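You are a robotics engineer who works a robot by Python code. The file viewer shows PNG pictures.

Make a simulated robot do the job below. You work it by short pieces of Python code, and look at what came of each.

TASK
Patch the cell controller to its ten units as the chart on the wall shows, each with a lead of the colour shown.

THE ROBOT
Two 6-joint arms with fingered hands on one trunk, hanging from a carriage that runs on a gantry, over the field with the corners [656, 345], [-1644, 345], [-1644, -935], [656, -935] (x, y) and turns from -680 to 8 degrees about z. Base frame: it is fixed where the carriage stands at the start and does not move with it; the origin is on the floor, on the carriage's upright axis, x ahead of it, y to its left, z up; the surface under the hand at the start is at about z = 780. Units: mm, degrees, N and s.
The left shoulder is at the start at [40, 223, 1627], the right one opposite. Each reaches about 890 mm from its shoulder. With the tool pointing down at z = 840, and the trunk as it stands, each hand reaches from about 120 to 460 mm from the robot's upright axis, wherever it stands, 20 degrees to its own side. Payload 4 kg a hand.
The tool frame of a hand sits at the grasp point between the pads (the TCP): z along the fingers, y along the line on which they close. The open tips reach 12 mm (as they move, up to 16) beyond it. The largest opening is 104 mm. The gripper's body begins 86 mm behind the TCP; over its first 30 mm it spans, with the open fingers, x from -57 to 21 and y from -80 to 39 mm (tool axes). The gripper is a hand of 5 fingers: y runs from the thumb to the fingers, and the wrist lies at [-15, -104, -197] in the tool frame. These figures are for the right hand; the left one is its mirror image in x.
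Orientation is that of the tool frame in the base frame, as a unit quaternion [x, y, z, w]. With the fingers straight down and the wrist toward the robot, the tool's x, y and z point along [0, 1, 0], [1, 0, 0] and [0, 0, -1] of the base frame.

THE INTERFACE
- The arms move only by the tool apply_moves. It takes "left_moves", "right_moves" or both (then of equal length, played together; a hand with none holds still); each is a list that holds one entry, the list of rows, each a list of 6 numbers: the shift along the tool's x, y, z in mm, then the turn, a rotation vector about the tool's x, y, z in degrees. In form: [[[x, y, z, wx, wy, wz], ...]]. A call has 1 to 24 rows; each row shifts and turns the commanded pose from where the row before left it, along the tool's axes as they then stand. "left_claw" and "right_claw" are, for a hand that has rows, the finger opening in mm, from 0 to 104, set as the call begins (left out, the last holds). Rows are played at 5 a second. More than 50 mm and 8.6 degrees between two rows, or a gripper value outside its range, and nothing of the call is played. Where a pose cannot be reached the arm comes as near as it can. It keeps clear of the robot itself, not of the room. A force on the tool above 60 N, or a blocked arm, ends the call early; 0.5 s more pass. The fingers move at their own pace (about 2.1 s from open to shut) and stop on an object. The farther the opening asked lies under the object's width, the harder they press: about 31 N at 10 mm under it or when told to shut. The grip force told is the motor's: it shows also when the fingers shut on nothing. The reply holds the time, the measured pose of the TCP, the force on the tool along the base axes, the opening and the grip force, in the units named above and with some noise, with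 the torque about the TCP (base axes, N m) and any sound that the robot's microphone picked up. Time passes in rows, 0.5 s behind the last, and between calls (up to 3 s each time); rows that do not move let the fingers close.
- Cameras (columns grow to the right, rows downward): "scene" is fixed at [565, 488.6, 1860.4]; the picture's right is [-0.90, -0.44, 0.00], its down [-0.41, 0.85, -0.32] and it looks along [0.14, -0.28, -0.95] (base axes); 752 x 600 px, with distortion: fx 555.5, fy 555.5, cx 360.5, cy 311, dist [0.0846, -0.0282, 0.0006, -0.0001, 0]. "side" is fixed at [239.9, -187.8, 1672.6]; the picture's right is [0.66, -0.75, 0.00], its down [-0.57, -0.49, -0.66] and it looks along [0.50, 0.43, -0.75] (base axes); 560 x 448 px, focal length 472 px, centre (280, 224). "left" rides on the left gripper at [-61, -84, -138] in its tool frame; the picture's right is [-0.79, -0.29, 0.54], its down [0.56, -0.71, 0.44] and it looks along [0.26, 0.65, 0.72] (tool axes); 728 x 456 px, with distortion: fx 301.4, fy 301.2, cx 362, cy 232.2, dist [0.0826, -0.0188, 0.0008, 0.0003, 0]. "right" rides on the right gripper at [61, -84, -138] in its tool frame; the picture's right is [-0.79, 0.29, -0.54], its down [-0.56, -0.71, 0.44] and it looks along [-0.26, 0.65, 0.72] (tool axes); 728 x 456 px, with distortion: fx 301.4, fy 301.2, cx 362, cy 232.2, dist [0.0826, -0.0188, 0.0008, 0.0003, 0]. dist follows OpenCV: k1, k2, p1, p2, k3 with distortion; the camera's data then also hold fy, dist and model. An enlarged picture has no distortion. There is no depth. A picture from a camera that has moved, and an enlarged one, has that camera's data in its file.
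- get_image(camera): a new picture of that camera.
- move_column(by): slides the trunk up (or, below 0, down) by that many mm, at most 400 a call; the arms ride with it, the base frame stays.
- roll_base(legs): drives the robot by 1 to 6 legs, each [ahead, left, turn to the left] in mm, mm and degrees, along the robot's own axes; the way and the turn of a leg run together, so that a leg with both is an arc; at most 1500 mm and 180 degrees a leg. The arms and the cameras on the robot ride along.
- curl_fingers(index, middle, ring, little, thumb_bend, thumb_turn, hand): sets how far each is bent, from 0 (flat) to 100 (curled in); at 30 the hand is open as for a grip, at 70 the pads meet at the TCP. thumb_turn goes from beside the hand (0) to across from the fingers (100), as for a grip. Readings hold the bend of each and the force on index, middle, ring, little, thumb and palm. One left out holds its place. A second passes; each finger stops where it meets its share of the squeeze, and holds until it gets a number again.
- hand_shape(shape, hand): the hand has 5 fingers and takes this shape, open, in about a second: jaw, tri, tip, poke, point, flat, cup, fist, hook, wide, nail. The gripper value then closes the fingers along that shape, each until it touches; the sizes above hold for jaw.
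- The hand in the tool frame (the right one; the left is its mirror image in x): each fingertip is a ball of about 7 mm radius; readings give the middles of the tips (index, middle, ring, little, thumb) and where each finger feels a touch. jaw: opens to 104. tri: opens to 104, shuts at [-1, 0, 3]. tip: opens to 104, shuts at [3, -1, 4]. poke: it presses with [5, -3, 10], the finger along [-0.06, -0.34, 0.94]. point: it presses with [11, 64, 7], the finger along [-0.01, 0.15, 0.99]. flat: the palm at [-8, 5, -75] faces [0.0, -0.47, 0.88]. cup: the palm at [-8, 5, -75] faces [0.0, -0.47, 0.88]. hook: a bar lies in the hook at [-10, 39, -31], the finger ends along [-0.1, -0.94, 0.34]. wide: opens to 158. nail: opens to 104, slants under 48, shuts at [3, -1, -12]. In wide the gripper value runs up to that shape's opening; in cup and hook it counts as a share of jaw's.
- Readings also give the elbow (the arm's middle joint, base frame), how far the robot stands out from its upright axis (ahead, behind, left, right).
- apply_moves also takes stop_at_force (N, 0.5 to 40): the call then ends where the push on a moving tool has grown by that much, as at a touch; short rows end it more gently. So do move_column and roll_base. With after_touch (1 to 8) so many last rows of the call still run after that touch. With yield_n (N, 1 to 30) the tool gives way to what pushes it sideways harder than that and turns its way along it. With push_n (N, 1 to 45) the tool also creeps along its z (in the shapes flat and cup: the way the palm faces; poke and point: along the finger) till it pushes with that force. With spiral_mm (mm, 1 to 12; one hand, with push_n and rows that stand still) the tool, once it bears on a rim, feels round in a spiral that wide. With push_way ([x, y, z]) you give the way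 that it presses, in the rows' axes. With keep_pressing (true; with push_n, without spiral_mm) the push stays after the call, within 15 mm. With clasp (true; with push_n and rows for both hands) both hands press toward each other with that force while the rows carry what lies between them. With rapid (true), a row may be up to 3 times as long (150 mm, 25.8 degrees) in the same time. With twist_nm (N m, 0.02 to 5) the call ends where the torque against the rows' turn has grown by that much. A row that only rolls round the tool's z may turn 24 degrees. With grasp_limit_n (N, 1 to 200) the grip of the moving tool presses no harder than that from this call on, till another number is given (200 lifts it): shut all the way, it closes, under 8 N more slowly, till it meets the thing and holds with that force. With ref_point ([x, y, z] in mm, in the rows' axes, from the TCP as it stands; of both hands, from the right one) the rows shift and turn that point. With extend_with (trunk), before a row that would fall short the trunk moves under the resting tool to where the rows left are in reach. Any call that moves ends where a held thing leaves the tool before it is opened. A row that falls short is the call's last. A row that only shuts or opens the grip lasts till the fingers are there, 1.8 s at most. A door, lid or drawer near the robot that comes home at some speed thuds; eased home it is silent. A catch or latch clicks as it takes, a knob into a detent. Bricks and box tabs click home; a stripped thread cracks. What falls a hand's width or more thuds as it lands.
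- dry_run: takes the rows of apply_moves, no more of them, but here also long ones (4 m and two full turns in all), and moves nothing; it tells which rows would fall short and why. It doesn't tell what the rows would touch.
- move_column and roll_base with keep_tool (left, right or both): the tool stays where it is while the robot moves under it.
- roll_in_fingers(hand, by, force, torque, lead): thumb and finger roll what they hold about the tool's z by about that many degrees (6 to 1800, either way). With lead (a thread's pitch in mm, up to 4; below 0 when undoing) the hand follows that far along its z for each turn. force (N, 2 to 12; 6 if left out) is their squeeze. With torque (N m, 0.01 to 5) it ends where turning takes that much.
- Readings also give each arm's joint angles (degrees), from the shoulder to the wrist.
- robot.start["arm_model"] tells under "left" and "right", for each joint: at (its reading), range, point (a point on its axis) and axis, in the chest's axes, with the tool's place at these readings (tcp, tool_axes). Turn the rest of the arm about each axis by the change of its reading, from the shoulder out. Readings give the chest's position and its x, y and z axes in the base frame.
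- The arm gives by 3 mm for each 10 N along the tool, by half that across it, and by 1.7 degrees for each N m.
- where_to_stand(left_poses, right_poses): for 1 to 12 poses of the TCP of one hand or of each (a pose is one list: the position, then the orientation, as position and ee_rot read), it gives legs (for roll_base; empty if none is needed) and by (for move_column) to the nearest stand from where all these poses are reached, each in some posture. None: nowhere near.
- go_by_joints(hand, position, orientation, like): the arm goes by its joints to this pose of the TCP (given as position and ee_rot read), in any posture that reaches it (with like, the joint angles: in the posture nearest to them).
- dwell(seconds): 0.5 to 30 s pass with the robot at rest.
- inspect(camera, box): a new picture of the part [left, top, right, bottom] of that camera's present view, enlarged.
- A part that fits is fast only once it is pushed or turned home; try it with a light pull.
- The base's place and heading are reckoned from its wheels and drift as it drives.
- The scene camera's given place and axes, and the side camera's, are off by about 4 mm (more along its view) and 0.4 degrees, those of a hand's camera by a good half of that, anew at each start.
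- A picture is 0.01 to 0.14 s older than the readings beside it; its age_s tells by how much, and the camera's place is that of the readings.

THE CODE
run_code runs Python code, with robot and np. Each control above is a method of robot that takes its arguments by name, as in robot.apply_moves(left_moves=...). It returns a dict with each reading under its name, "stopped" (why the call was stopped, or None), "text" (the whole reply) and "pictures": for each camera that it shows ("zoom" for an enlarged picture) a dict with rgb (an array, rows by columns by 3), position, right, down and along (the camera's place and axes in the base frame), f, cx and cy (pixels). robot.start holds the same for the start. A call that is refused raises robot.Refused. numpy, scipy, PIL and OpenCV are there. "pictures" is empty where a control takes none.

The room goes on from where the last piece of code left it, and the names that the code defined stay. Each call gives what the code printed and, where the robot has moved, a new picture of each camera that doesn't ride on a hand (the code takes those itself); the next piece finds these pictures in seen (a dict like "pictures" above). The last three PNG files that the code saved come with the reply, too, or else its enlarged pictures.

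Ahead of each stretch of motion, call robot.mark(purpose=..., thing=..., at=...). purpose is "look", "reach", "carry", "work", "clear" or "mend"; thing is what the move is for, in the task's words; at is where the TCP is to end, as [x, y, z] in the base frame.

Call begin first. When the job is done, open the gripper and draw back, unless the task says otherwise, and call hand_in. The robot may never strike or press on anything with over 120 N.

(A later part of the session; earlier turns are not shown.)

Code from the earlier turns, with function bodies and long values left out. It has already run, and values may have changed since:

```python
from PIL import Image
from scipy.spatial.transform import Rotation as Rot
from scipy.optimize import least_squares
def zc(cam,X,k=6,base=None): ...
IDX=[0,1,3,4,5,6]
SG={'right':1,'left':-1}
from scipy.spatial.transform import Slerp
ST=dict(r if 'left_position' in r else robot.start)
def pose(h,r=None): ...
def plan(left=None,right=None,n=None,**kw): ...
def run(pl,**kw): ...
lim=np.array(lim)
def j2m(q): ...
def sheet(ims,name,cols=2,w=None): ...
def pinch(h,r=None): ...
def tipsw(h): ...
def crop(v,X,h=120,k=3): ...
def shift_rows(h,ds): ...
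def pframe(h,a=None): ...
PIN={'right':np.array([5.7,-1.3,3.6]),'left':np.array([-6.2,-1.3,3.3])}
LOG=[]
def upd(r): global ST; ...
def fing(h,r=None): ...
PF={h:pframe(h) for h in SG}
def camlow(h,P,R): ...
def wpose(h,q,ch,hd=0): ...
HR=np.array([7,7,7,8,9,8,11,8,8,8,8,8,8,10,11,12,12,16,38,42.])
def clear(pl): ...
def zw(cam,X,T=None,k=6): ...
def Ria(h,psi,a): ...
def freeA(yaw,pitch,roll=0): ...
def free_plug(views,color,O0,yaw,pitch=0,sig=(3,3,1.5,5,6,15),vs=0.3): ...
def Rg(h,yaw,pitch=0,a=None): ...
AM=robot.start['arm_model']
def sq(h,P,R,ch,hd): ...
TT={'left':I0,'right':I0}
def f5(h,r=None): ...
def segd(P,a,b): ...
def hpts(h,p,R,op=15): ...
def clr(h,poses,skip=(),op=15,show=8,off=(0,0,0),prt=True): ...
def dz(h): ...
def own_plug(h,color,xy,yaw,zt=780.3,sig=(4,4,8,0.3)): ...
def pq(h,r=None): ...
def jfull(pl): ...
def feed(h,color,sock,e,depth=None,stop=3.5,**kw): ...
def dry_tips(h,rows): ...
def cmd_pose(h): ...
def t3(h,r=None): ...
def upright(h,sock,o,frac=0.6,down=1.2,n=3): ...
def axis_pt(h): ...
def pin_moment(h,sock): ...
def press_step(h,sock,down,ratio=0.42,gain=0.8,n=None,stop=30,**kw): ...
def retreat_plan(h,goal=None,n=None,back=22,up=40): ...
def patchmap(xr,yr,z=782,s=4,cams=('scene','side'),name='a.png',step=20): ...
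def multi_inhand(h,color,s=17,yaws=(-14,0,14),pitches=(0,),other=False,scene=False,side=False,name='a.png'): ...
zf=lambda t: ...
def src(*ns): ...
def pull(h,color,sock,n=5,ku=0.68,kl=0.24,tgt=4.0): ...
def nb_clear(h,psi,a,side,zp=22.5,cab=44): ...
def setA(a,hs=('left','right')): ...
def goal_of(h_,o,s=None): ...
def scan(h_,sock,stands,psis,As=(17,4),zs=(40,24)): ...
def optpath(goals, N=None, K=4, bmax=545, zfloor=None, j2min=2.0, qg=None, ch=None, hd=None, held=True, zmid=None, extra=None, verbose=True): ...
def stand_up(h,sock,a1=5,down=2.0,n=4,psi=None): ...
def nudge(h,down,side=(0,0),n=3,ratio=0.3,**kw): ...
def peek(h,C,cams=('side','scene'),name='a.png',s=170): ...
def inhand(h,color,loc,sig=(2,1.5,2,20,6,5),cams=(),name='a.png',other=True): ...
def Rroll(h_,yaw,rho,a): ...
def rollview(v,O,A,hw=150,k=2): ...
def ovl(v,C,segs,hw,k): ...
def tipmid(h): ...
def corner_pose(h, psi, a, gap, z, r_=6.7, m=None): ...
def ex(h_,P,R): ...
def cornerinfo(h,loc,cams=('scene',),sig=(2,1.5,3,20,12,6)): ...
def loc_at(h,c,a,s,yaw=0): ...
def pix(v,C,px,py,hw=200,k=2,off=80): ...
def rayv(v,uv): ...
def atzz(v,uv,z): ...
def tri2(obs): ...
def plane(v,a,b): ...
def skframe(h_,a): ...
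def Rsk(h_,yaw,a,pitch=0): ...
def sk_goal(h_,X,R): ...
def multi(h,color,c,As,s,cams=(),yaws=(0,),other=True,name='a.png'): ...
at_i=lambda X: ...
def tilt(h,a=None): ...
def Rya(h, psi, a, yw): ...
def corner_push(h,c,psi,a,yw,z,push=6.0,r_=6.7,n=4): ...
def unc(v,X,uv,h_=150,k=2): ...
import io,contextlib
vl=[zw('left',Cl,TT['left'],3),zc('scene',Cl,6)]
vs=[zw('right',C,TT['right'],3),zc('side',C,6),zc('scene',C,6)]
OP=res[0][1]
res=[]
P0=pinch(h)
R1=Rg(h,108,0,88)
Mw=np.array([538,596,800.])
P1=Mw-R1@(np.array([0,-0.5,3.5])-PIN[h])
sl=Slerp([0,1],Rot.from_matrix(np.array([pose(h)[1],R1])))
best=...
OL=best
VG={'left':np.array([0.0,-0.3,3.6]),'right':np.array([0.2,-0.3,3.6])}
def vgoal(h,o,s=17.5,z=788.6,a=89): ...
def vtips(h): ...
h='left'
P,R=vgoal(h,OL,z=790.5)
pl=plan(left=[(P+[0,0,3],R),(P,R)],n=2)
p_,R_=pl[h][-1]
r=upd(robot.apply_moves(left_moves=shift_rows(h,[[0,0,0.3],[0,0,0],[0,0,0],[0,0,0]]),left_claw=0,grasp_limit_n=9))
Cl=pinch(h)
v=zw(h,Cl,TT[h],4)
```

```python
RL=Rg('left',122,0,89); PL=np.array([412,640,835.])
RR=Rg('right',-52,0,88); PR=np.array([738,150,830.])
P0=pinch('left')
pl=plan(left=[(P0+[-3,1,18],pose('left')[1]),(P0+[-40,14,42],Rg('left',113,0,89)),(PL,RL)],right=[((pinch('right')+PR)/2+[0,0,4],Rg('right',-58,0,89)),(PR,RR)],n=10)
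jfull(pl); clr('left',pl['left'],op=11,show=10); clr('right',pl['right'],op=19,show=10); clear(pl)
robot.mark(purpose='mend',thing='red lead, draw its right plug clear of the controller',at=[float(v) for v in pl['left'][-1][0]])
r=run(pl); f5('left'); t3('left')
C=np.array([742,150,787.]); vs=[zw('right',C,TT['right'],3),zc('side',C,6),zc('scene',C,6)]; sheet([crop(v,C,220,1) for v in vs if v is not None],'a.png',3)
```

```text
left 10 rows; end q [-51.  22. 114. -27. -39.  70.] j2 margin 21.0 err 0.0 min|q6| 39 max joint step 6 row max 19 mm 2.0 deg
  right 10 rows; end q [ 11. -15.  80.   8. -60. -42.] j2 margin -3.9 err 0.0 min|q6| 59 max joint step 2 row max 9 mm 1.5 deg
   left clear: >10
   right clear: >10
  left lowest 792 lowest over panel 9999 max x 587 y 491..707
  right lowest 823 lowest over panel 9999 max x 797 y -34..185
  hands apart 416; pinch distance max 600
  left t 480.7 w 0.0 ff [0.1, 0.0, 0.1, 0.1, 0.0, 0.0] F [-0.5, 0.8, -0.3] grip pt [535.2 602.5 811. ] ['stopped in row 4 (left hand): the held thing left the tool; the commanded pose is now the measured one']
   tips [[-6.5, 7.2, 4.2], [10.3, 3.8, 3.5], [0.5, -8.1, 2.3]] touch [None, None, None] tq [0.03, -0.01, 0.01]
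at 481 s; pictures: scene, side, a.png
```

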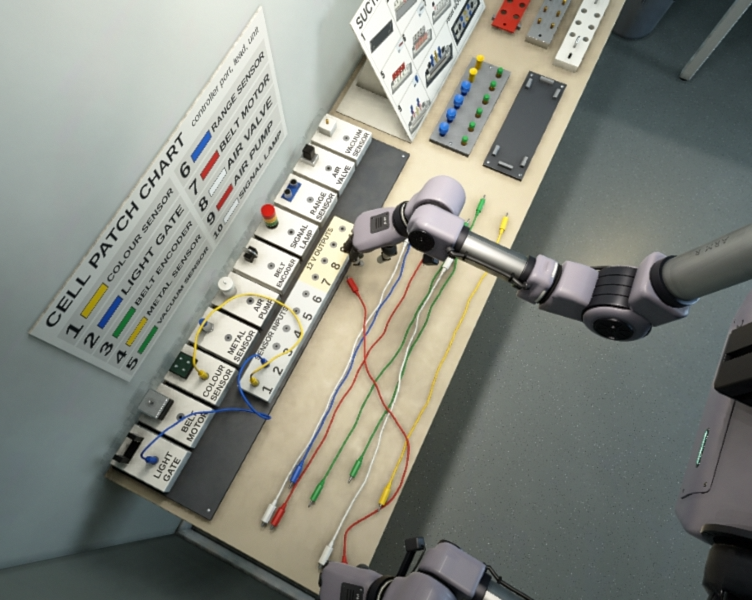

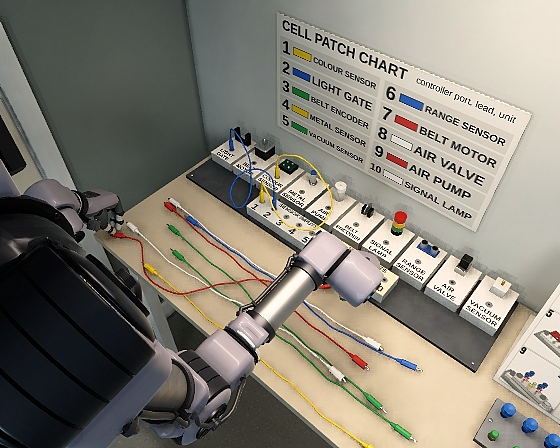

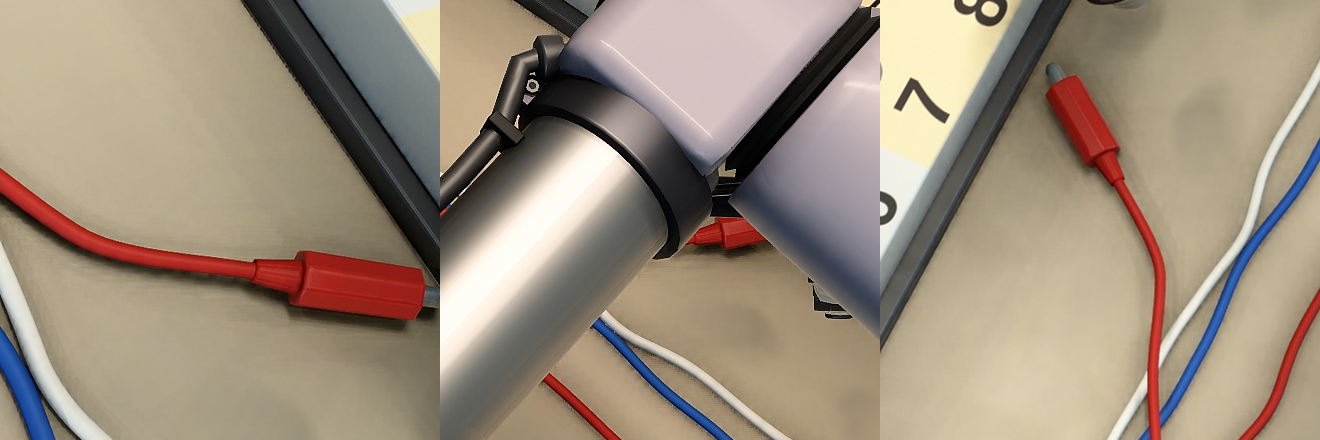

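```python
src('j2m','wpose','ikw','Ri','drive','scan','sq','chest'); print(np.array(AM['left']['range']).tolist(),IDX); f5('right'); print(pinch('right'),ST['right_joint angles'])
Image.new('RGB',(8,8)).save('a.png')
```

```text
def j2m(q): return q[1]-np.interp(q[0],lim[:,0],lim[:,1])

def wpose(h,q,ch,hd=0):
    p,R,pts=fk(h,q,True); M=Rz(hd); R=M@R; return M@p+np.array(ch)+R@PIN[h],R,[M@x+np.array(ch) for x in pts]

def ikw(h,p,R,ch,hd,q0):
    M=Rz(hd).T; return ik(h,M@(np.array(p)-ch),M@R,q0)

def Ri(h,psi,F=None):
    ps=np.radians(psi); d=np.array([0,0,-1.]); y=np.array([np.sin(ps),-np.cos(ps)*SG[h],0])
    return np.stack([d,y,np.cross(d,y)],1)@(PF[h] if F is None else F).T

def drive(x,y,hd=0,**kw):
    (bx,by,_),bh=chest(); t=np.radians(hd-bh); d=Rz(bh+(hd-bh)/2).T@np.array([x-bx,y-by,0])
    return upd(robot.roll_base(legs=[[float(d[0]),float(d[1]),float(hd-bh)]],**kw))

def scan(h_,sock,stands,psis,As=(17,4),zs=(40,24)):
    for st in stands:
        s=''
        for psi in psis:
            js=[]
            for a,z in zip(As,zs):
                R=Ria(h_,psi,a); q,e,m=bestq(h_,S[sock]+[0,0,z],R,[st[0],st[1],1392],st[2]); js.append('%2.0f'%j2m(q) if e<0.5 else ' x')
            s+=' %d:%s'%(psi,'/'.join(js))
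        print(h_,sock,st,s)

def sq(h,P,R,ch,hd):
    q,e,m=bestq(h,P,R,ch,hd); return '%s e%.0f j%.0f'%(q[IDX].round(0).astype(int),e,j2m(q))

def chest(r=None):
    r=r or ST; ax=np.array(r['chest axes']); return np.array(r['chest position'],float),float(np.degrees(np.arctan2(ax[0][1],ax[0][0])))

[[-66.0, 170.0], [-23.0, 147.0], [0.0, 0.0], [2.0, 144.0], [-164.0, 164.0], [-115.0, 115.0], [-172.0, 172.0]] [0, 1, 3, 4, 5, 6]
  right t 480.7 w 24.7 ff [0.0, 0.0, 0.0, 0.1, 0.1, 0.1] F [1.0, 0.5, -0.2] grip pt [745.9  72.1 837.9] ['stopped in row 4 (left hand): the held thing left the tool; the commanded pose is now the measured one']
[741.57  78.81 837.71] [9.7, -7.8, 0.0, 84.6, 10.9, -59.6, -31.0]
at 481 s; pictures: a.png
```

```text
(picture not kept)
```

```python
print(lim.round(1).tolist())
def hangpt(h,P,R,loc,ell=13):
    O,A=loc; B=P+R@(O-A[:,0]*40-PIN[h]); t=-(R@A[:,0]); th=np.arccos(np.clip(-t[2],-1,1)); hz=np.r_[t[:2],0]; 
    if np.linalg.norm(hz)<0.3: hz=hz+np.r_[(R[:,0]*SG[h])[:2],0]*(0.3-np.linalg.norm(hz))*3
    hz=hz/max(np.linalg.norm(hz),1e-6); X=B+hz*2*ell*np.sin(th/2); X[2]+=2*ell*(1-np.cos(th/2)); return X   # the far boot end hangs 565 under X
def toppose(h,X,loc,ch,hd,qref,jm=3.0,w=1.0,verbose=True):
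    rg=np.array(AM[h]['range'])[IDX]; X=np.array(X,float)
    def f(x):
        q=np.zeros(7); q[IDX]=x; P,R,pts=wpose(h,q,ch,hd); Hh=hangpt(h,P,R,loc); A=hpts(h,P-R@PIN[h],R,11); rl=lambda t:np.maximum(t,0)
        D=segd(A[7:],Hh-[0,0,25],Hh-[0,0,560])-HR[7:]
        return np.r_[(Hh-X)/1.5,(x-np.array(qref)[IDX])*np.array([.3,1,.6,.5,.7,.4])*w/40,rl(jm-j2m(q))*3,rl(8-D)/3,rl(25+q[5])/3,rl(-80-q[5])/3,rl(20-q[3])/3]
    best=None
    for x0 in (np.array(qref)[IDX],[60,-5,60,40,-45,0],[60,-5,60,80,-45,-40],[60,0,60,0,-50,30],[60,0,60,-60,-50,90]):
        o=least_squares(f,np.clip(x0,rg[:,0]+6,rg[:,1]-6),bounds=(rg[:,0]+5,rg[:,1]-5),max_nfev=80)
        if best is None or o.cost<best.cost: best=o
    q=np.zeros(7); q[IDX]=best.x; P,R,pts=wpose(h,q,ch,hd)
    if verbose: print('top',h,q[IDX].round(0),'j2 %.1f'%j2m(q),'pinch',P.round(0),'hang',hangpt(h,P,R,loc).round(0),'pin dir',(R@loc[1][:,0]).round(2),'index side',(R[:,0]*SG[h]).round(2),'wrist',pts[6].round(0),'cost %.1f'%best.cost)
    return P,R,q
A0=pframe('left',25); locL=(np.array([-6,0,4])+A0[:,0]*19,A0)
for base in ([213,190,1392],[150,190,1392],[100,190,1392]):
    print('base',base)
    for y in (130,100):
        toppose('left',[745,y,1450],locL,np.array(base,float),0,[40,0,0,70,30,-50,30])
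        print('   low right',[ (psi,sq('right',np.array([745,y,865.]),Ria('right',psi,21),base,0)) for psi in (90,110,130)])
```

```text
[[-45.0, -8.9], [-20.0, -10.8], [0.0, -11.8], [10.0, -11.3], [15.0, -11.3], [20.0, -11.8], [25.0, -13.6], [30.0, -15.5], [35.0, -17.4], [40.0, -19.2], [45.0, -20.7]]
base [213, 190, 1392]
top left [ 45. -18.  99.  78. -77.  13.] j2 3.0 pinch [ 740.   91. 1427.] hang [ 745.  130. 1450.] pin dir [-0.08 -0.88 -0.47] index side [-0.66  0.14  0.74] wrist [ 767.  257. 1389.] cost 0.5
   low right [(90, '[  7 -19  86   0 -53   3] e0 j-8'), (110, '[ 13 -13  83  18 -64 -17] e0 j-2'), (130, '[ 21  -9  73  30 -74 -34] e0 j3')]
top left [ 52. -18.  84.  91. -80.  -7.] j2 3.0 pinch [ 739.   61. 1427.] hang [ 745.  100. 1450.] pin dir [-0.13 -0.88 -0.45] index side [-0.76  0.3   0.58] wrist [ 800.  218. 1391.] cost 0.6
   low right [(90, '[  7 -15  88   4 -55   3] e0 j-4'), (110, '[ 13  -9  84  22 -65 -17] e0 j2'), (130, '[ 21  -5  74  34 -75 -34] e0 j7')]
base [150, 190, 1392]
top left [ 48. -18.  93.  67. -69.  17.] j2 3.0 pinch [ 745.   90. 1427.] hang [ 745.  130. 1450.] pin dir [ 0.01 -0.88 -0.48] index side [-0.57  0.03  0.82] wrist [ 736.  259. 1389.] cost 0.3
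   low right [(90, '[ 18 -16  71   1 -49   6] e0 j-5'), (110, '[ 25 -11  66  21 -59 -17] e0 j3'), (130, '[ 35  -7  51  34 -67 -38] e0 j10')]
top left [ 54. -18.  82.  75. -75.  15.] j2 3.0 pinch [ 736.   61. 1426.] hang [ 745.  100. 1450.] pin dir [-0.17 -0.84 -0.51] index side [-0.53  0.1   0.85] wrist [ 759.  230. 1395.] cost 0.4
   low right [(90, '[ 18 -13  73   6 -51   5] e0 j-1'), (110, '[ 25  -7  67  25 -60 -18] e0 j6'), (130, '[ 35  -4  52  37 -68 -39] e0 j13')]
base [100, 190, 1392]
top left [ 53. -18.  85.  59. -64.  20.] j2 3.0 pinch [ 748.   91. 1425.] hang [ 745.  130. 1450.] pin dir [ 0.09 -0.85 -0.52] index side [-0.51 -0.08  0.86] wrist [ 715.  258. 1397.] cost 0.2
   low right [(90, '[ 29 -14  56   3 -44   8] e0 j1'), (110, '[ 37  -9  46  25 -51 -19] e0 j9'), (130, '[ 54  -6  17  41 -53 -48] e9 j14')]
top left [ 58. -18.  76.  66. -68.  19.] j2 3.0 pinch [ 740.   61. 1425.] hang [ 745.  100. 1450.] pin dir [-0.08 -0.84 -0.53] index side [-0.46 -0.01  0.89] wrist [ 734.  232. 1401.] cost 0.3
   low right [(90, '[ 28 -11  58   7 -46   6] e0 j4'), (110, '[ 37  -6  48  28 -53 -21] e0 j12'), (130, '[ 54  -4  18  43 -55 -50] e9 j17')]
at 481 s; pictures: none, as the robot has not moved
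```

```python
h='left'
best=None
for yw in (102,112):
    o=own_plug(h,'red',(535,616),yw,sig=(5,5,8,0.3))
    if best is None or o['q'][0][0]>best['q'][0][0]: best=o
OL=best; sheet(OL['ov'],'a.png',2)
M=OL['O']-OL['A'][:,0]*19; M[2]=788
for base in ([213,240,1392],[150,190,1392],[150,170,1392]):
    for a in (20,25,28):
        R=Rg(h,OL['yaw'],0,a); print(base,a,sq(h,M,R,base,0),camlow(h,M,R))
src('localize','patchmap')
```

```text
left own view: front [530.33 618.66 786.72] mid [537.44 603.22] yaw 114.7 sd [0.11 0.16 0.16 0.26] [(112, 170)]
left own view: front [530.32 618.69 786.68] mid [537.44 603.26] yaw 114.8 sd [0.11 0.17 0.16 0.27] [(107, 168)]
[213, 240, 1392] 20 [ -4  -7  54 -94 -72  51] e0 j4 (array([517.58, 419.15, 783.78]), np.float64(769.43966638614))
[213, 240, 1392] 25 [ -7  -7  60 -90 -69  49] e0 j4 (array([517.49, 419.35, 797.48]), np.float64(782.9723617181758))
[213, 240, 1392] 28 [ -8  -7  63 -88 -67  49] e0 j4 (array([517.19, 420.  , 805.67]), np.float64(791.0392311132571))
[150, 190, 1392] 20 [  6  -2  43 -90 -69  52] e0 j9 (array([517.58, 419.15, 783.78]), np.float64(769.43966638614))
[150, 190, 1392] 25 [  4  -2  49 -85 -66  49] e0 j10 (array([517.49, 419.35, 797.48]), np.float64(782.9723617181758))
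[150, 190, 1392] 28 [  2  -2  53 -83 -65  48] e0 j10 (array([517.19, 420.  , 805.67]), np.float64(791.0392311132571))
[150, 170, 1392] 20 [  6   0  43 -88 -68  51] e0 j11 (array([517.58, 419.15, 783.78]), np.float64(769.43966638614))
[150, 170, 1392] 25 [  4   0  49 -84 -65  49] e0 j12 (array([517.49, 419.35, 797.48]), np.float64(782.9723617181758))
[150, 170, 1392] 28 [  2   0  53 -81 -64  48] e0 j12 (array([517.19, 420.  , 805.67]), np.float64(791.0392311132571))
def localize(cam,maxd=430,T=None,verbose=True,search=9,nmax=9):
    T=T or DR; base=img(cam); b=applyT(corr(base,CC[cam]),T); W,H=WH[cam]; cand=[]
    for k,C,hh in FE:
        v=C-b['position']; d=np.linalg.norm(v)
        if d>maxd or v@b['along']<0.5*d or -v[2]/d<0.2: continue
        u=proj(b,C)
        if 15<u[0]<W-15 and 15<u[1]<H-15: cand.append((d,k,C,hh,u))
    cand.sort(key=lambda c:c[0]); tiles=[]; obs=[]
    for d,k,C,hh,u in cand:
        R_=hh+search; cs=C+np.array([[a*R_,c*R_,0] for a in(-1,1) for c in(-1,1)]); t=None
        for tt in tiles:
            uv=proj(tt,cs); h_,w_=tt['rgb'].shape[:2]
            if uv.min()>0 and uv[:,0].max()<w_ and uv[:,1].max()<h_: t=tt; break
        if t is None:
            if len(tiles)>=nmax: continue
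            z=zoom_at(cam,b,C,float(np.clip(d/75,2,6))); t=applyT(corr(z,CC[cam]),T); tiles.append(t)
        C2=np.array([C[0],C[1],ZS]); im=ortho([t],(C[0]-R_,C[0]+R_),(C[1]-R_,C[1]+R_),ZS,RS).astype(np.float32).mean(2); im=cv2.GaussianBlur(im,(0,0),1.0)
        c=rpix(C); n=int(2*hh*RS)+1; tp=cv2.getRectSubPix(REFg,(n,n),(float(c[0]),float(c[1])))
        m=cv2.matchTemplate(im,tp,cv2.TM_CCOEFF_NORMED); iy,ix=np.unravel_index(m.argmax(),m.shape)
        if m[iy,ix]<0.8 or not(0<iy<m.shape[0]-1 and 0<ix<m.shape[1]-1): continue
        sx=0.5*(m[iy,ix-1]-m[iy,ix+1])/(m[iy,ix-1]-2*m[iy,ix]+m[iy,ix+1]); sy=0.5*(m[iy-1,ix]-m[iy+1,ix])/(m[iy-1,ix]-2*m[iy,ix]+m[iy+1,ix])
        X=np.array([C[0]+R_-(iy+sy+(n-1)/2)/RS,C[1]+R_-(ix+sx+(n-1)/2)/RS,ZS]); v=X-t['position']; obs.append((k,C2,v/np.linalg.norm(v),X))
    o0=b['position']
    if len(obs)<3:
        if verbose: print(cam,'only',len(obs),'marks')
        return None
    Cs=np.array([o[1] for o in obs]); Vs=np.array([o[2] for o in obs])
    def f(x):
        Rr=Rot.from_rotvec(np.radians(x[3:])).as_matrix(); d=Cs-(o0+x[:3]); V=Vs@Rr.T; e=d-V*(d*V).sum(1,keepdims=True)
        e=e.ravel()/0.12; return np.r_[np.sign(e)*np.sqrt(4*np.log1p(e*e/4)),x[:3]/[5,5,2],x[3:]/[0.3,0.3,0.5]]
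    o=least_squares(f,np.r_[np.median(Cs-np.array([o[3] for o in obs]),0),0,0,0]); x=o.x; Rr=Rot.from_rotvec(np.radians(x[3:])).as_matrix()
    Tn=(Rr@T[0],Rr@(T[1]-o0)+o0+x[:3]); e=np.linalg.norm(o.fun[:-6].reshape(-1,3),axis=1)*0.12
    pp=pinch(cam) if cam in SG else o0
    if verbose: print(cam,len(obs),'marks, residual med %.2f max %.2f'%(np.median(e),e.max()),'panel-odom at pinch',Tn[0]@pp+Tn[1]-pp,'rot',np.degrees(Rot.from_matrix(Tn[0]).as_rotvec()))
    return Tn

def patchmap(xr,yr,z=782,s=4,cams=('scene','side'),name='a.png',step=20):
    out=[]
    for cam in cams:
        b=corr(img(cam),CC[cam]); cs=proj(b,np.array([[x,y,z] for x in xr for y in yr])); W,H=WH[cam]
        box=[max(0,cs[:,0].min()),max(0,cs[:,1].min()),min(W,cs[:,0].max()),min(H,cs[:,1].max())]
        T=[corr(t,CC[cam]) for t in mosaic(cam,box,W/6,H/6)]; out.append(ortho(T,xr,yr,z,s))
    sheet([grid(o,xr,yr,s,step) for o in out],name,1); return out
at 481 s; pictures: a.png
```

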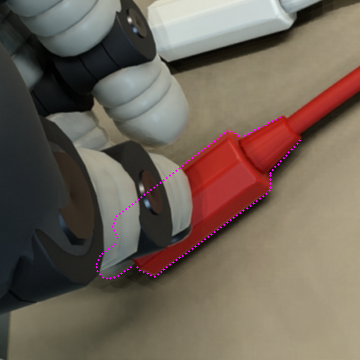

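```python
h='left'
setA(28,('left',)); R=Rg(h,OL['yaw'],0); M=OL['O']-OL['A'][:,0]*19; M[2]=797
pl=optpath({h:(M,R)},zmid={h:806}); jfull(pl); clr(h,pl[h],op=18,show=8)
robot.mark(purpose='reach',thing='red left plug',at=[float(v) for v in pl[h][-1][0]-[0,0,9]])
r=run(pl,left_claw=21,grasp_limit_n=200)
r=upd(robot.curl_fingers(index=62.5,thumb_bend=63.5,thumb_turn=95.4,hand='left')); fing(h)
o=own_plug(h,'red',OL['O'][:2],OL['yaw'],sig=(2,2,2,0.3)); print('tips mid',np.mean(tipsw(h),axis=0),'want',o['O']-o['A'][:,0]*19); sheet(o['ov'],'a.png',2); OL2=o
```

```text
left 10 rows; end q [ -9.  -8.  65. -88. -67.  47.] j2 margin 3.4 err 0.0 min|q6| 45 max joint step 9 row max 8 mm 6.8 deg
   left clear: L8l/iDIP 4 @9
  left bend [62.0, 62.0, 95.0, 96.0, 62.0, 97.0] tips [-7.5, 16.4, 3.4] [-6.4, -17.1, 3.1] ff 0.1 0.0 w 21.0 grip 0.1 F [-0.1, -0.6, 0.1] touch [] tipsw [[554.3, 609.7, 796.6], [523.2, 597.1, 797.1]] 
left own view: front [532.86 623.46 787.36] mid [540.16 608.11] yaw 115.4 sd [0.1  0.78 0.47 0.16] [(62, 116)]
tips mid [538.75 603.4  796.85] want [541.02 606.3  787.36]
at 484 s; pictures: scene, side, a.png
```

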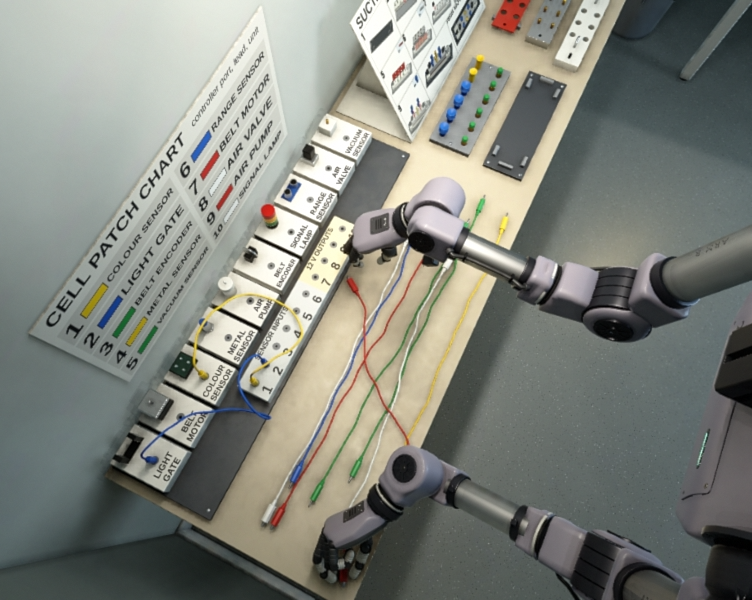

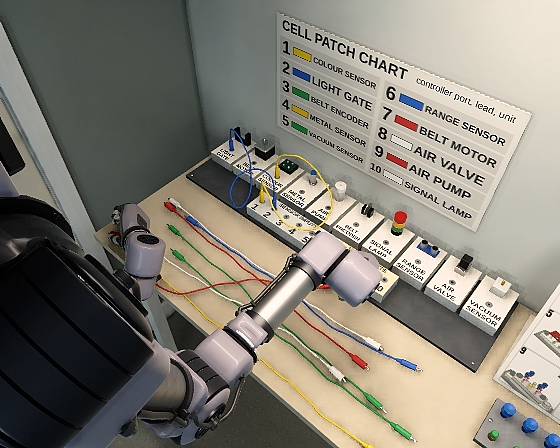

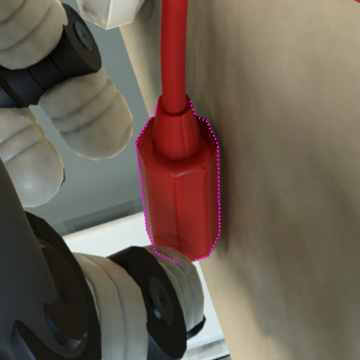

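```python
h='left'
d=np.array([539.2,603.3,790.0])-np.mean(tipsw(h),axis=0)
r=upd(robot.apply_moves(left_moves=shift_rows(h,[d*[1,1,0.6],d*[0,0,0.4],[0,0,-1.2],[0,0,-1.2],[0,0,-1.0]]),stop_at_force=2.0)); fing(h); print(r['left_finger forces'])
v=zw(h,pinch(h),TT[h],4); sheet([crop(v,pinch(h),200,1)],'a.png',1)
```

```text
left bend [61.0, 62.0, 95.0, 96.0, 62.0, 97.0] tips [-6.7, 18.1, 3.4] [-6.4, -17.1, 3.1] ff 0.7 0.0 w 21.8 grip 0.2 F [-1.5, 0.1, 0.1] touch [[-14.6, 33.5, -13.8]] tipsw [[556.3, 610.3, 792.5], [523.8, 596.8, 792.1]] stopped in row 3 (left hand): the force on the tool changed by as much as was asked; the commanded pose now lies on the row's line, as far along as the tool got
[0.7, 0.1, 0.1, 0.0, 0.0, 0.0]
at 485 s; pictures: scene, side, a.png
```

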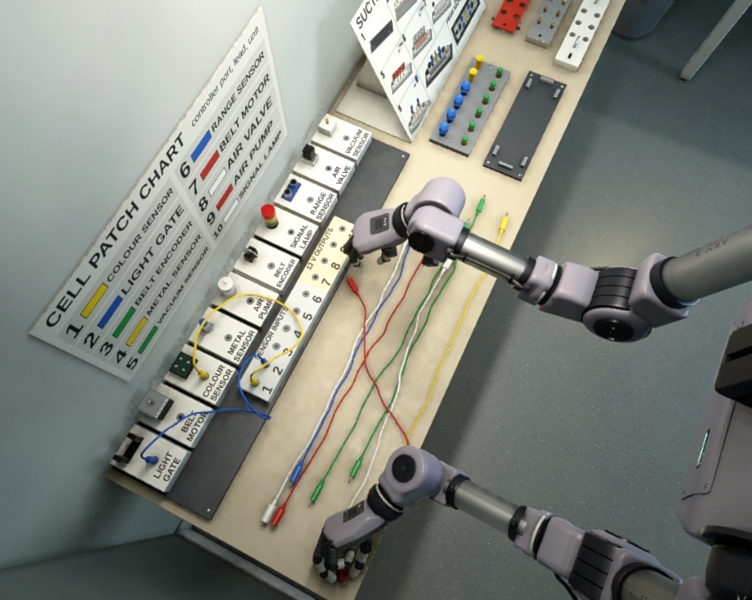

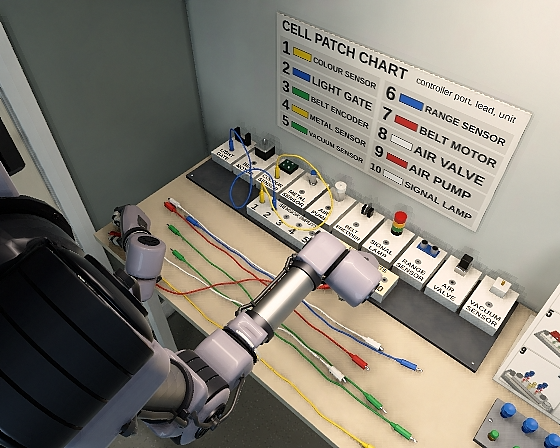

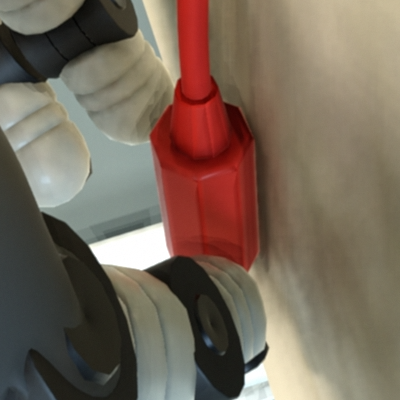

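```python
h='left'
setA(33,('left',)); R=Rg(h,112,0); m=np.array([-6.5,0.3,3.3]); M=np.array([539.2,603.3,789.8])-4.2*np.r_[R[:2,1],0]
P=M-R@(m-PIN[h]); pl=plan(left=[(P+[0,0,2.5],R),(P,R)],n=3); p_,R_=pl[h][-1]; pl[h]+=[(p_+[0,0,-1.1*k],R_) for k in (1,2,3)]
r=run(pl,stop_at_force=2.2); fing(h); print(r['left_finger forces'])
v=zw(h,pinch(h),TT[h],4); sheet([crop(v,pinch(h),200,1)],'a.png',1)
```

```text
left bend [61.0, 62.0, 95.0, 96.0, 65.0, 97.0] tips [-6.7, 17.9, 5.4] [-6.3, -17.7, 4.9] ff 1.5 0.6 w 19.5 grip 1.2 F [-0.7, -0.2, 1.5] touch [[-11.1, 19.4, 12.5], [-9.7, -19.3, 13.3]] tipsw [[550.5, 608.2, 788.0], [517.2, 595.6, 787.9]] stopped in row 6 (left hand): the force on the tool changed by as much as was asked; the commanded pose now lies on the row's line, as far along as the tool got
[1.5, 0.1, 0.0, 0.1, 0.6, 0.1]
at 487 s; pictures: scene, side, a.png
```

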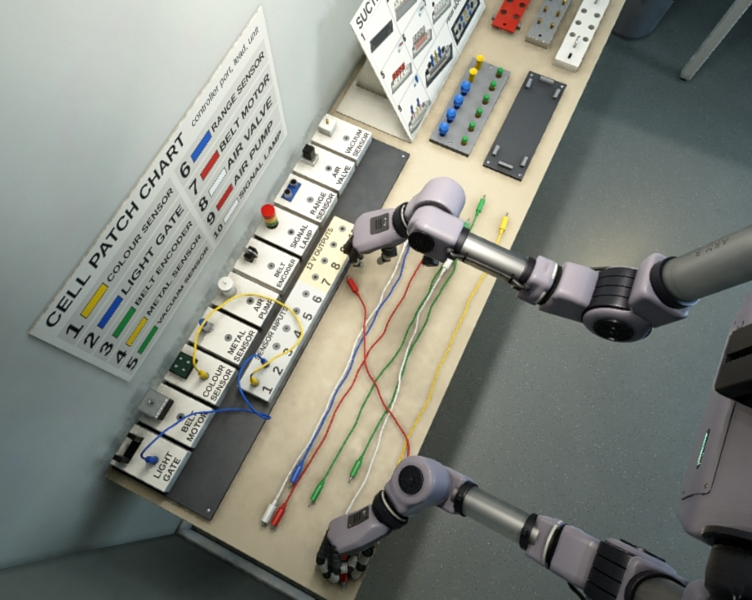

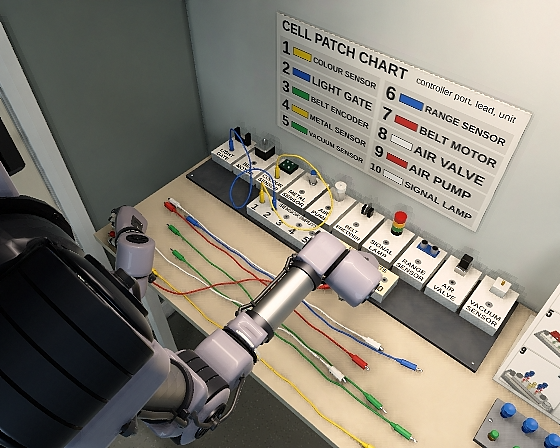

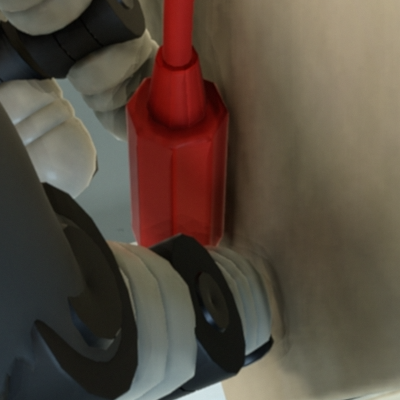

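```python
h='left'
r=upd(robot.curl_fingers(index=69.4,thumb_bend=69.0,hand='left')); pq(h); tilt(h); print(r['left_bend'],r['left_finger forces'])
v=zw(h,pinch(h),TT[h],4); sheet([crop(v,pinch(h),200,1)],'a.png',1)
```

```text
left t 488.4 w 14.4 ff 0.0 2.0 F [1.2, -0.2, 1.9] tips [[-6.1, 10.3, 4.2], [-6.4, -18.7, 3.4]]  T off(up-side,axial) [-8.2  4.8] pinch [533.5 600.4 789.2]  
   no pinch
[67.0, 62.0, 95.0, 96.0, 62.0, 97.0] [0.0, 0.0, 0.1, 0.0, 2.0, 0.0]
at 489 s; pictures: scene, side, a.png
```

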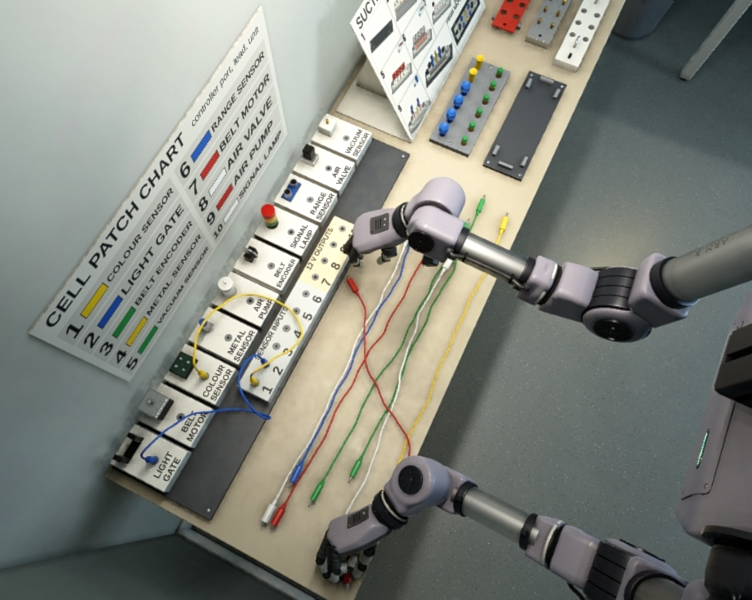

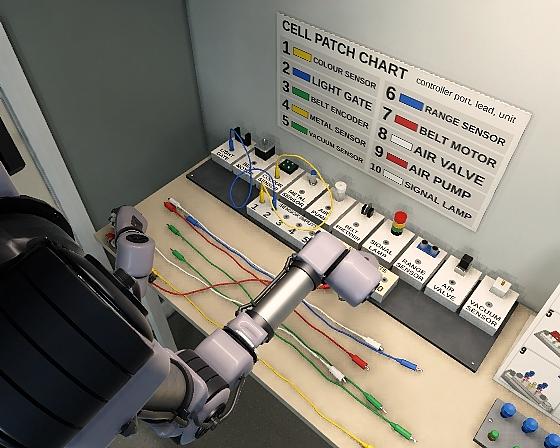

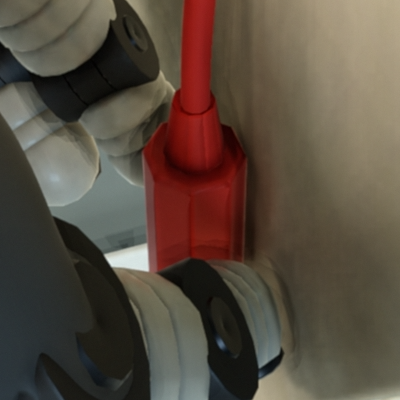

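```python
h='left'
p,R=pose(h); d=R@PF[h][:,0]; ti=p+R@np.array([-6.1,10.3,4.2]); tt=p+R@np.array([-6.4,-18.7,3.4])
for sg in (1,-1):
    Q=Rot.from_rotvec(np.radians(sg*2.0)*d).as_matrix()
    if (Q@(tt-ti))[2]>(tt-ti)[2]: break
r=run({h:[(ti+Q@(p-ti)+[0,0,0.1],Q@R)]}); pq(h)
if r['left_finger forces'][0]<4:
    r=upd(robot.curl_fingers(index=69.4,thumb_bend=69.0,hand='left')); pq(h)
tilt(h); print(r['left_bend'],r['left_finger forces'])
v=zw(h,pinch(h),TT[h],4); sheet([crop(v,pinch(h),200,1)],'a.png',1)
```

```text
left t 489.4 w 8.9 ff 3.9 6.9 F [-0.1, 0.2, 4.8] tips [[-5.8, 12.5, 4.8], [-7.1, -12.2, 4.8]]  I off(up-side,axial) [-0.9  0.6] T off(up-side,axial) [-3.9  2.9] pinch [533.6 601.2 790.5]  
  left t 490.7 w 8.6 ff 2.1 2.1 F [0.4, -0.2, 0.1] tips [[-6.2, 8.2, 3.5], [-5.5, -15.6, 4.7]]  I off(up-side,axial) [0.7 0.8] T off(up-side,axial) [0.6 0.5] pinch [531.8 600.7 788.5]  
   outward tilt: index -10 thumb -5
[69.0, 62.0, 95.0, 96.0, 69.0, 98.0] [2.1, 0.0, 0.1, 0.1, 2.1, 0.1]
at 491 s; pictures: scene, side, a.png
```

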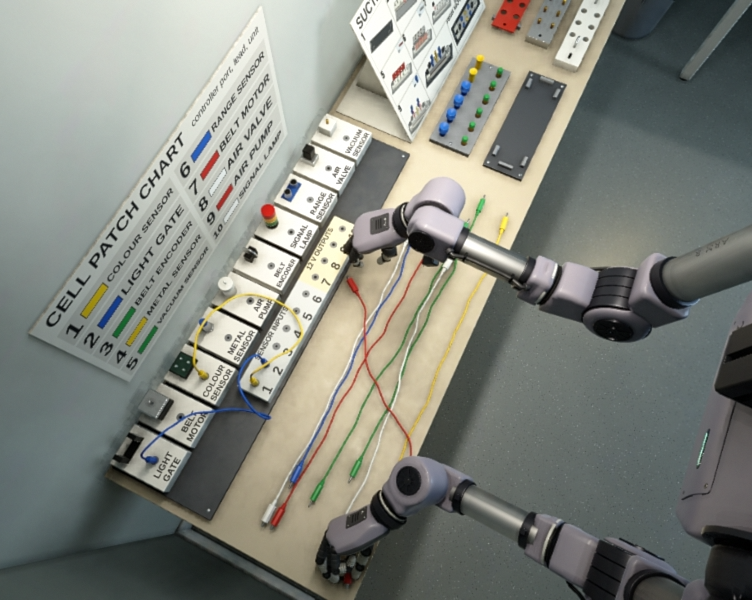

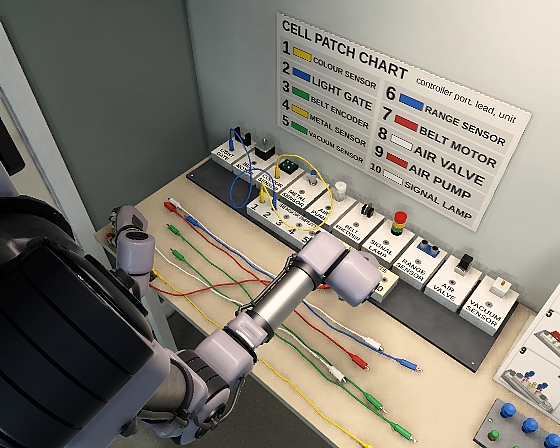

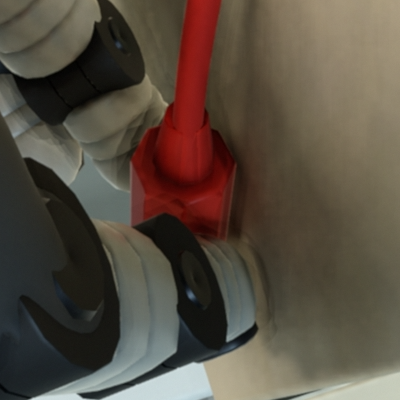

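```python
h='left'
r=upd(robot.curl_fingers(index=69.8,thumb_bend=70.6,hand='left')); pq(h); tilt(h); print(r['left_bend'],r['left_finger forces'])
v=zw(h,pinch(h),TT[h],4); sheet([crop(v,pinch(h),200,1)],'a.png',1)
```

```text
left t 492.3 w 8.6 ff 3.0 2.2 F [0.9, -0.7, 2.2] tips [[-5.7, 8.1, 5.6], [-6.7, -16.6, 5.3]]  I off(up-side,axial) [-0.5 -0.6] T off(up-side,axial) [-0.6  0.7] pinch [533.6 601.6 788.9]  
   outward tilt: index 3 thumb 9
[67.0, 62.0, 95.0, 96.0, 68.0, 97.0] [3.0, 0.0, 0.0, 0.0, 2.2, 0.1]
at 492 s; pictures: scene, side, a.png
```

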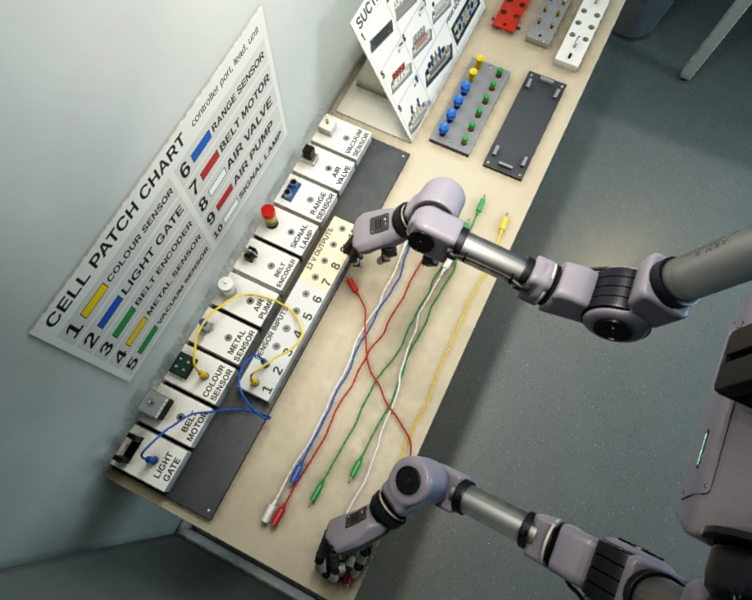

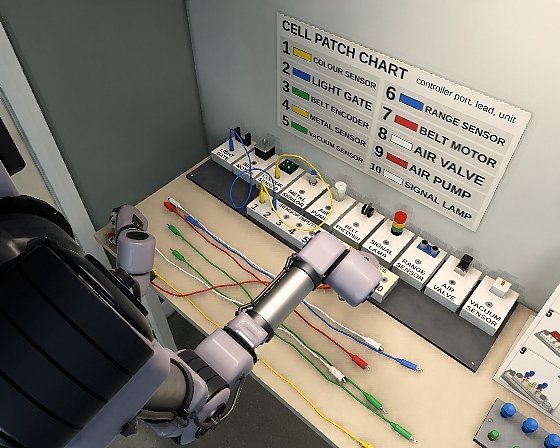

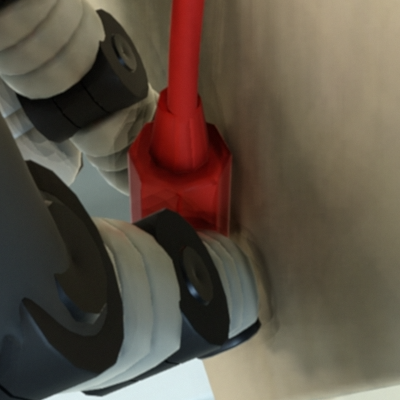

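```python
for e in LOG[-8:]:
    print(e['time_s'],e['left_shape'],e['left_grip_force'],e['left_bend'],e['left_finger forces'],[l for l in e['text'].split('\n') if 'limit' in l or 'share' in l])
print([ (i,e['left_grip_force'],e['left_finger forces'][0]) for i,e in enumerate(LOG) if e['left_shape']=='fingers' and 125<i<190 and e['left_finger forces'][0]>1][:30])
Image.new('RGB',(8,8)).save('a.png')
```

```text
483.2 tri 0.0 [62.0, 62.0, 95.0, 96.0, 62.0, 100.0] [0.0, 0.0, 0.0, 0.1, 0.0, 0.0] []
484.1 fingers 0.1 [62.0, 62.0, 95.0, 96.0, 62.0, 97.0] [0.1, 0.0, 0.1, 0.0, 0.0, 0.1] []
485.2 fingers 0.2 [61.0, 62.0, 95.0, 96.0, 62.0, 97.0] [0.7, 0.1, 0.1, 0.0, 0.0, 0.0] []
487.1 fingers 1.2 [61.0, 62.0, 95.0, 96.0, 65.0, 97.0] [1.5, 0.1, 0.0, 0.1, 0.6, 0.1] []
488.4 fingers 0.5 [67.0, 62.0, 95.0, 96.0, 62.0, 97.0] [0.0, 0.0, 0.1, 0.0, 2.0, 0.0] []
489.4 fingers 5.2 [65.0, 62.0, 95.0, 96.0, 70.0, 97.0] [3.9, 0.0, 0.0, 0.0, 6.9, 0.1] []
490.7 fingers 2.4 [69.0, 62.0, 95.0, 96.0, 69.0, 98.0] [2.1, 0.0, 0.1, 0.1, 2.1, 0.1] []
492.3 fingers 2.6 [67.0, 62.0, 95.0, 96.0, 68.0, 97.0] [3.0, 0.0, 0.0, 0.0, 2.2, 0.1] []
[(127, 3.9, 4.2), (128, 4.3, 4.1), (129, 3.6, 4.2), (130, 4.5, 4.2), (131, 4.3, 4.2), (132, 4.7, 4.1), (133, 4.5, 4.2), (134, 4.2, 4.6), (135, 5.0, 5.4), (177, 1.6, 1.4), (178, 2.8, 2.0), (179, 8.1, 7.8), (180, 7.7, 7.7), (181, 7.3, 7.6), (182, 7.5, 7.7), (183, 7.6, 7.6), (184, 7.6, 7.6), (185, 7.5, 7.6), (186, 7.6, 7.7), (187, 7.4, 7.6), (188, 7.7, 7.6), (189, 7.7, 7.6)]
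at 492 s; pictures: a.png
```

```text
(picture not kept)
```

```python
h='left'
r=upd(robot.curl_fingers(index=72,thumb_bend=73,hand='left')); pq(h); tilt(h); print(r['left_bend'],r['left_finger forces'],r['left_grip_force'])
v=zw(h,pinch(h),TT[h],4); sheet([crop(v,pinch(h),200,1)],'a.png',1)
```

```text
left t 493.6 w 4.4 ff 12.0 6.0 F [-0.7, 0.2, 5.4] tips [[-7.0, 18.5, 6.8], [-1.9, 1.3, 1.2]]  I off(up-side,axial) [-3.4  1.7] T off(up-side,axial) [-2.2 -0.4] pinch [533.9 600.9 790.1]  
   outward tilt: index 58 thumb 15
[58.0, 62.0, 95.0, 96.0, 73.0, 100.0] [12.0, 0.0, 0.1, 0.1, 6.0, 0.0] 9.5
at 494 s; pictures: scene, side, a.png
```

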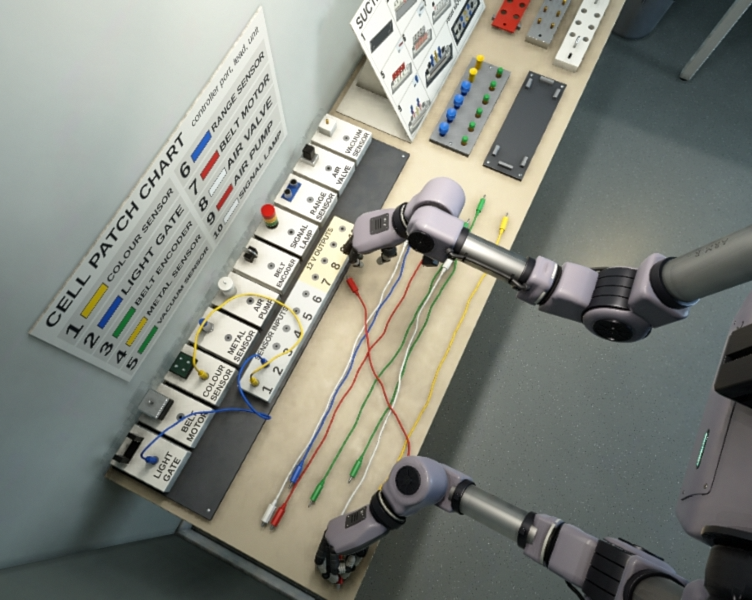

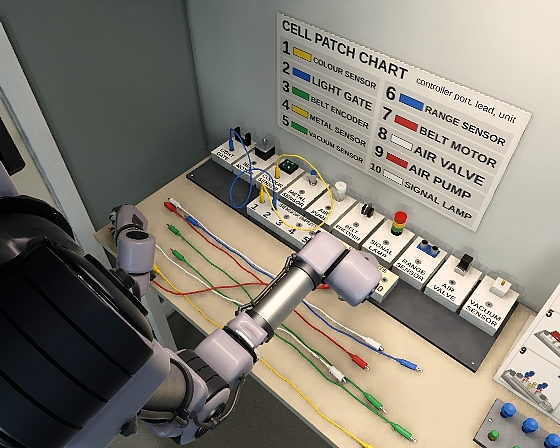

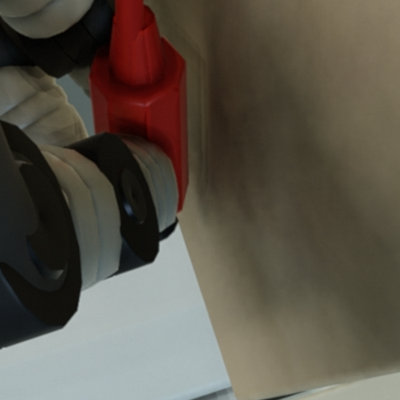

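```python
h='left'
robot.mark(purpose='mend',thing='red left plug, take it with the nail pinch',at=[540.,603.,820.])
r=upd(robot.curl_fingers(index=58,thumb_bend=62,hand='left')); fing(h)
R1=Rg(h,112,0,90); P0=pinch(h); P1=np.array([545,598,826.])
pl=optpath({h:(P1,R1)},zmid={h:815}); jfull(pl); clr(h,pl[h],op=20,show=6)
r=run(pl)
r=upd(robot.hand_shape(shape='nail',hand='left')); print(r['left_fingertips'],r['left_gripper_width'])
best=None
for yw in (100,110,120):
    o=own_plug(h,'red',(540,620),yw,sig=(6,6,8,0.3))
    if best is None or o['q'][0][0]>best['q'][0][0]: best=o
OL=best; sheet(OL['ov']+[crop(OL['v'],OL['O'],200,1)],'a.png',2)
```

```text
left bend [65.0, 62.0, 95.0, 96.0, 63.0, 98.0] tips [-6.7, 16.4, 1.9] [-4.7, -19.3, 4.0] ff 0.0 0.0 w 20.8 grip 0.0 F [-0.3, -0.4, -0.8] touch [] tipsw [[549.6, 605.2, 788.1], [515.1, 595.4, 789.4]] 
  left 9 rows; end q [-27.  12. 108. -11. -47.  36.] j2 margin 3.6 err 0.0 min|q6| 47 max joint step 10 row max 19 mm 7.2 deg
   left clear: >6
[[-10.8, 58.0, 3.5], [10.6, -3.1, -44.4], [26.2, -7.0, -55.9], [42.1, -10.3, -61.9], [-0.2, -59.0, 2.5]] 95.7
left own view: front [525.14 620.73 786.65] mid [536.18 607.8 ] yaw 130.5 sd [0.11 0.16 0.22 0.27] [(87, 172)]
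left own view: front [525.1  620.81 786.54] mid [536.19 607.92] yaw 130.7 sd [0.1  0.17 0.2  0.27] [(102, 172)]
left own view: front [525.04 620.74 786.61] mid [536.22 607.93] yaw 131.1 sd [0.1  0.18 0.21 0.28] [(82, 172)]
at 499 s; pictures: scene, side, a.png
```

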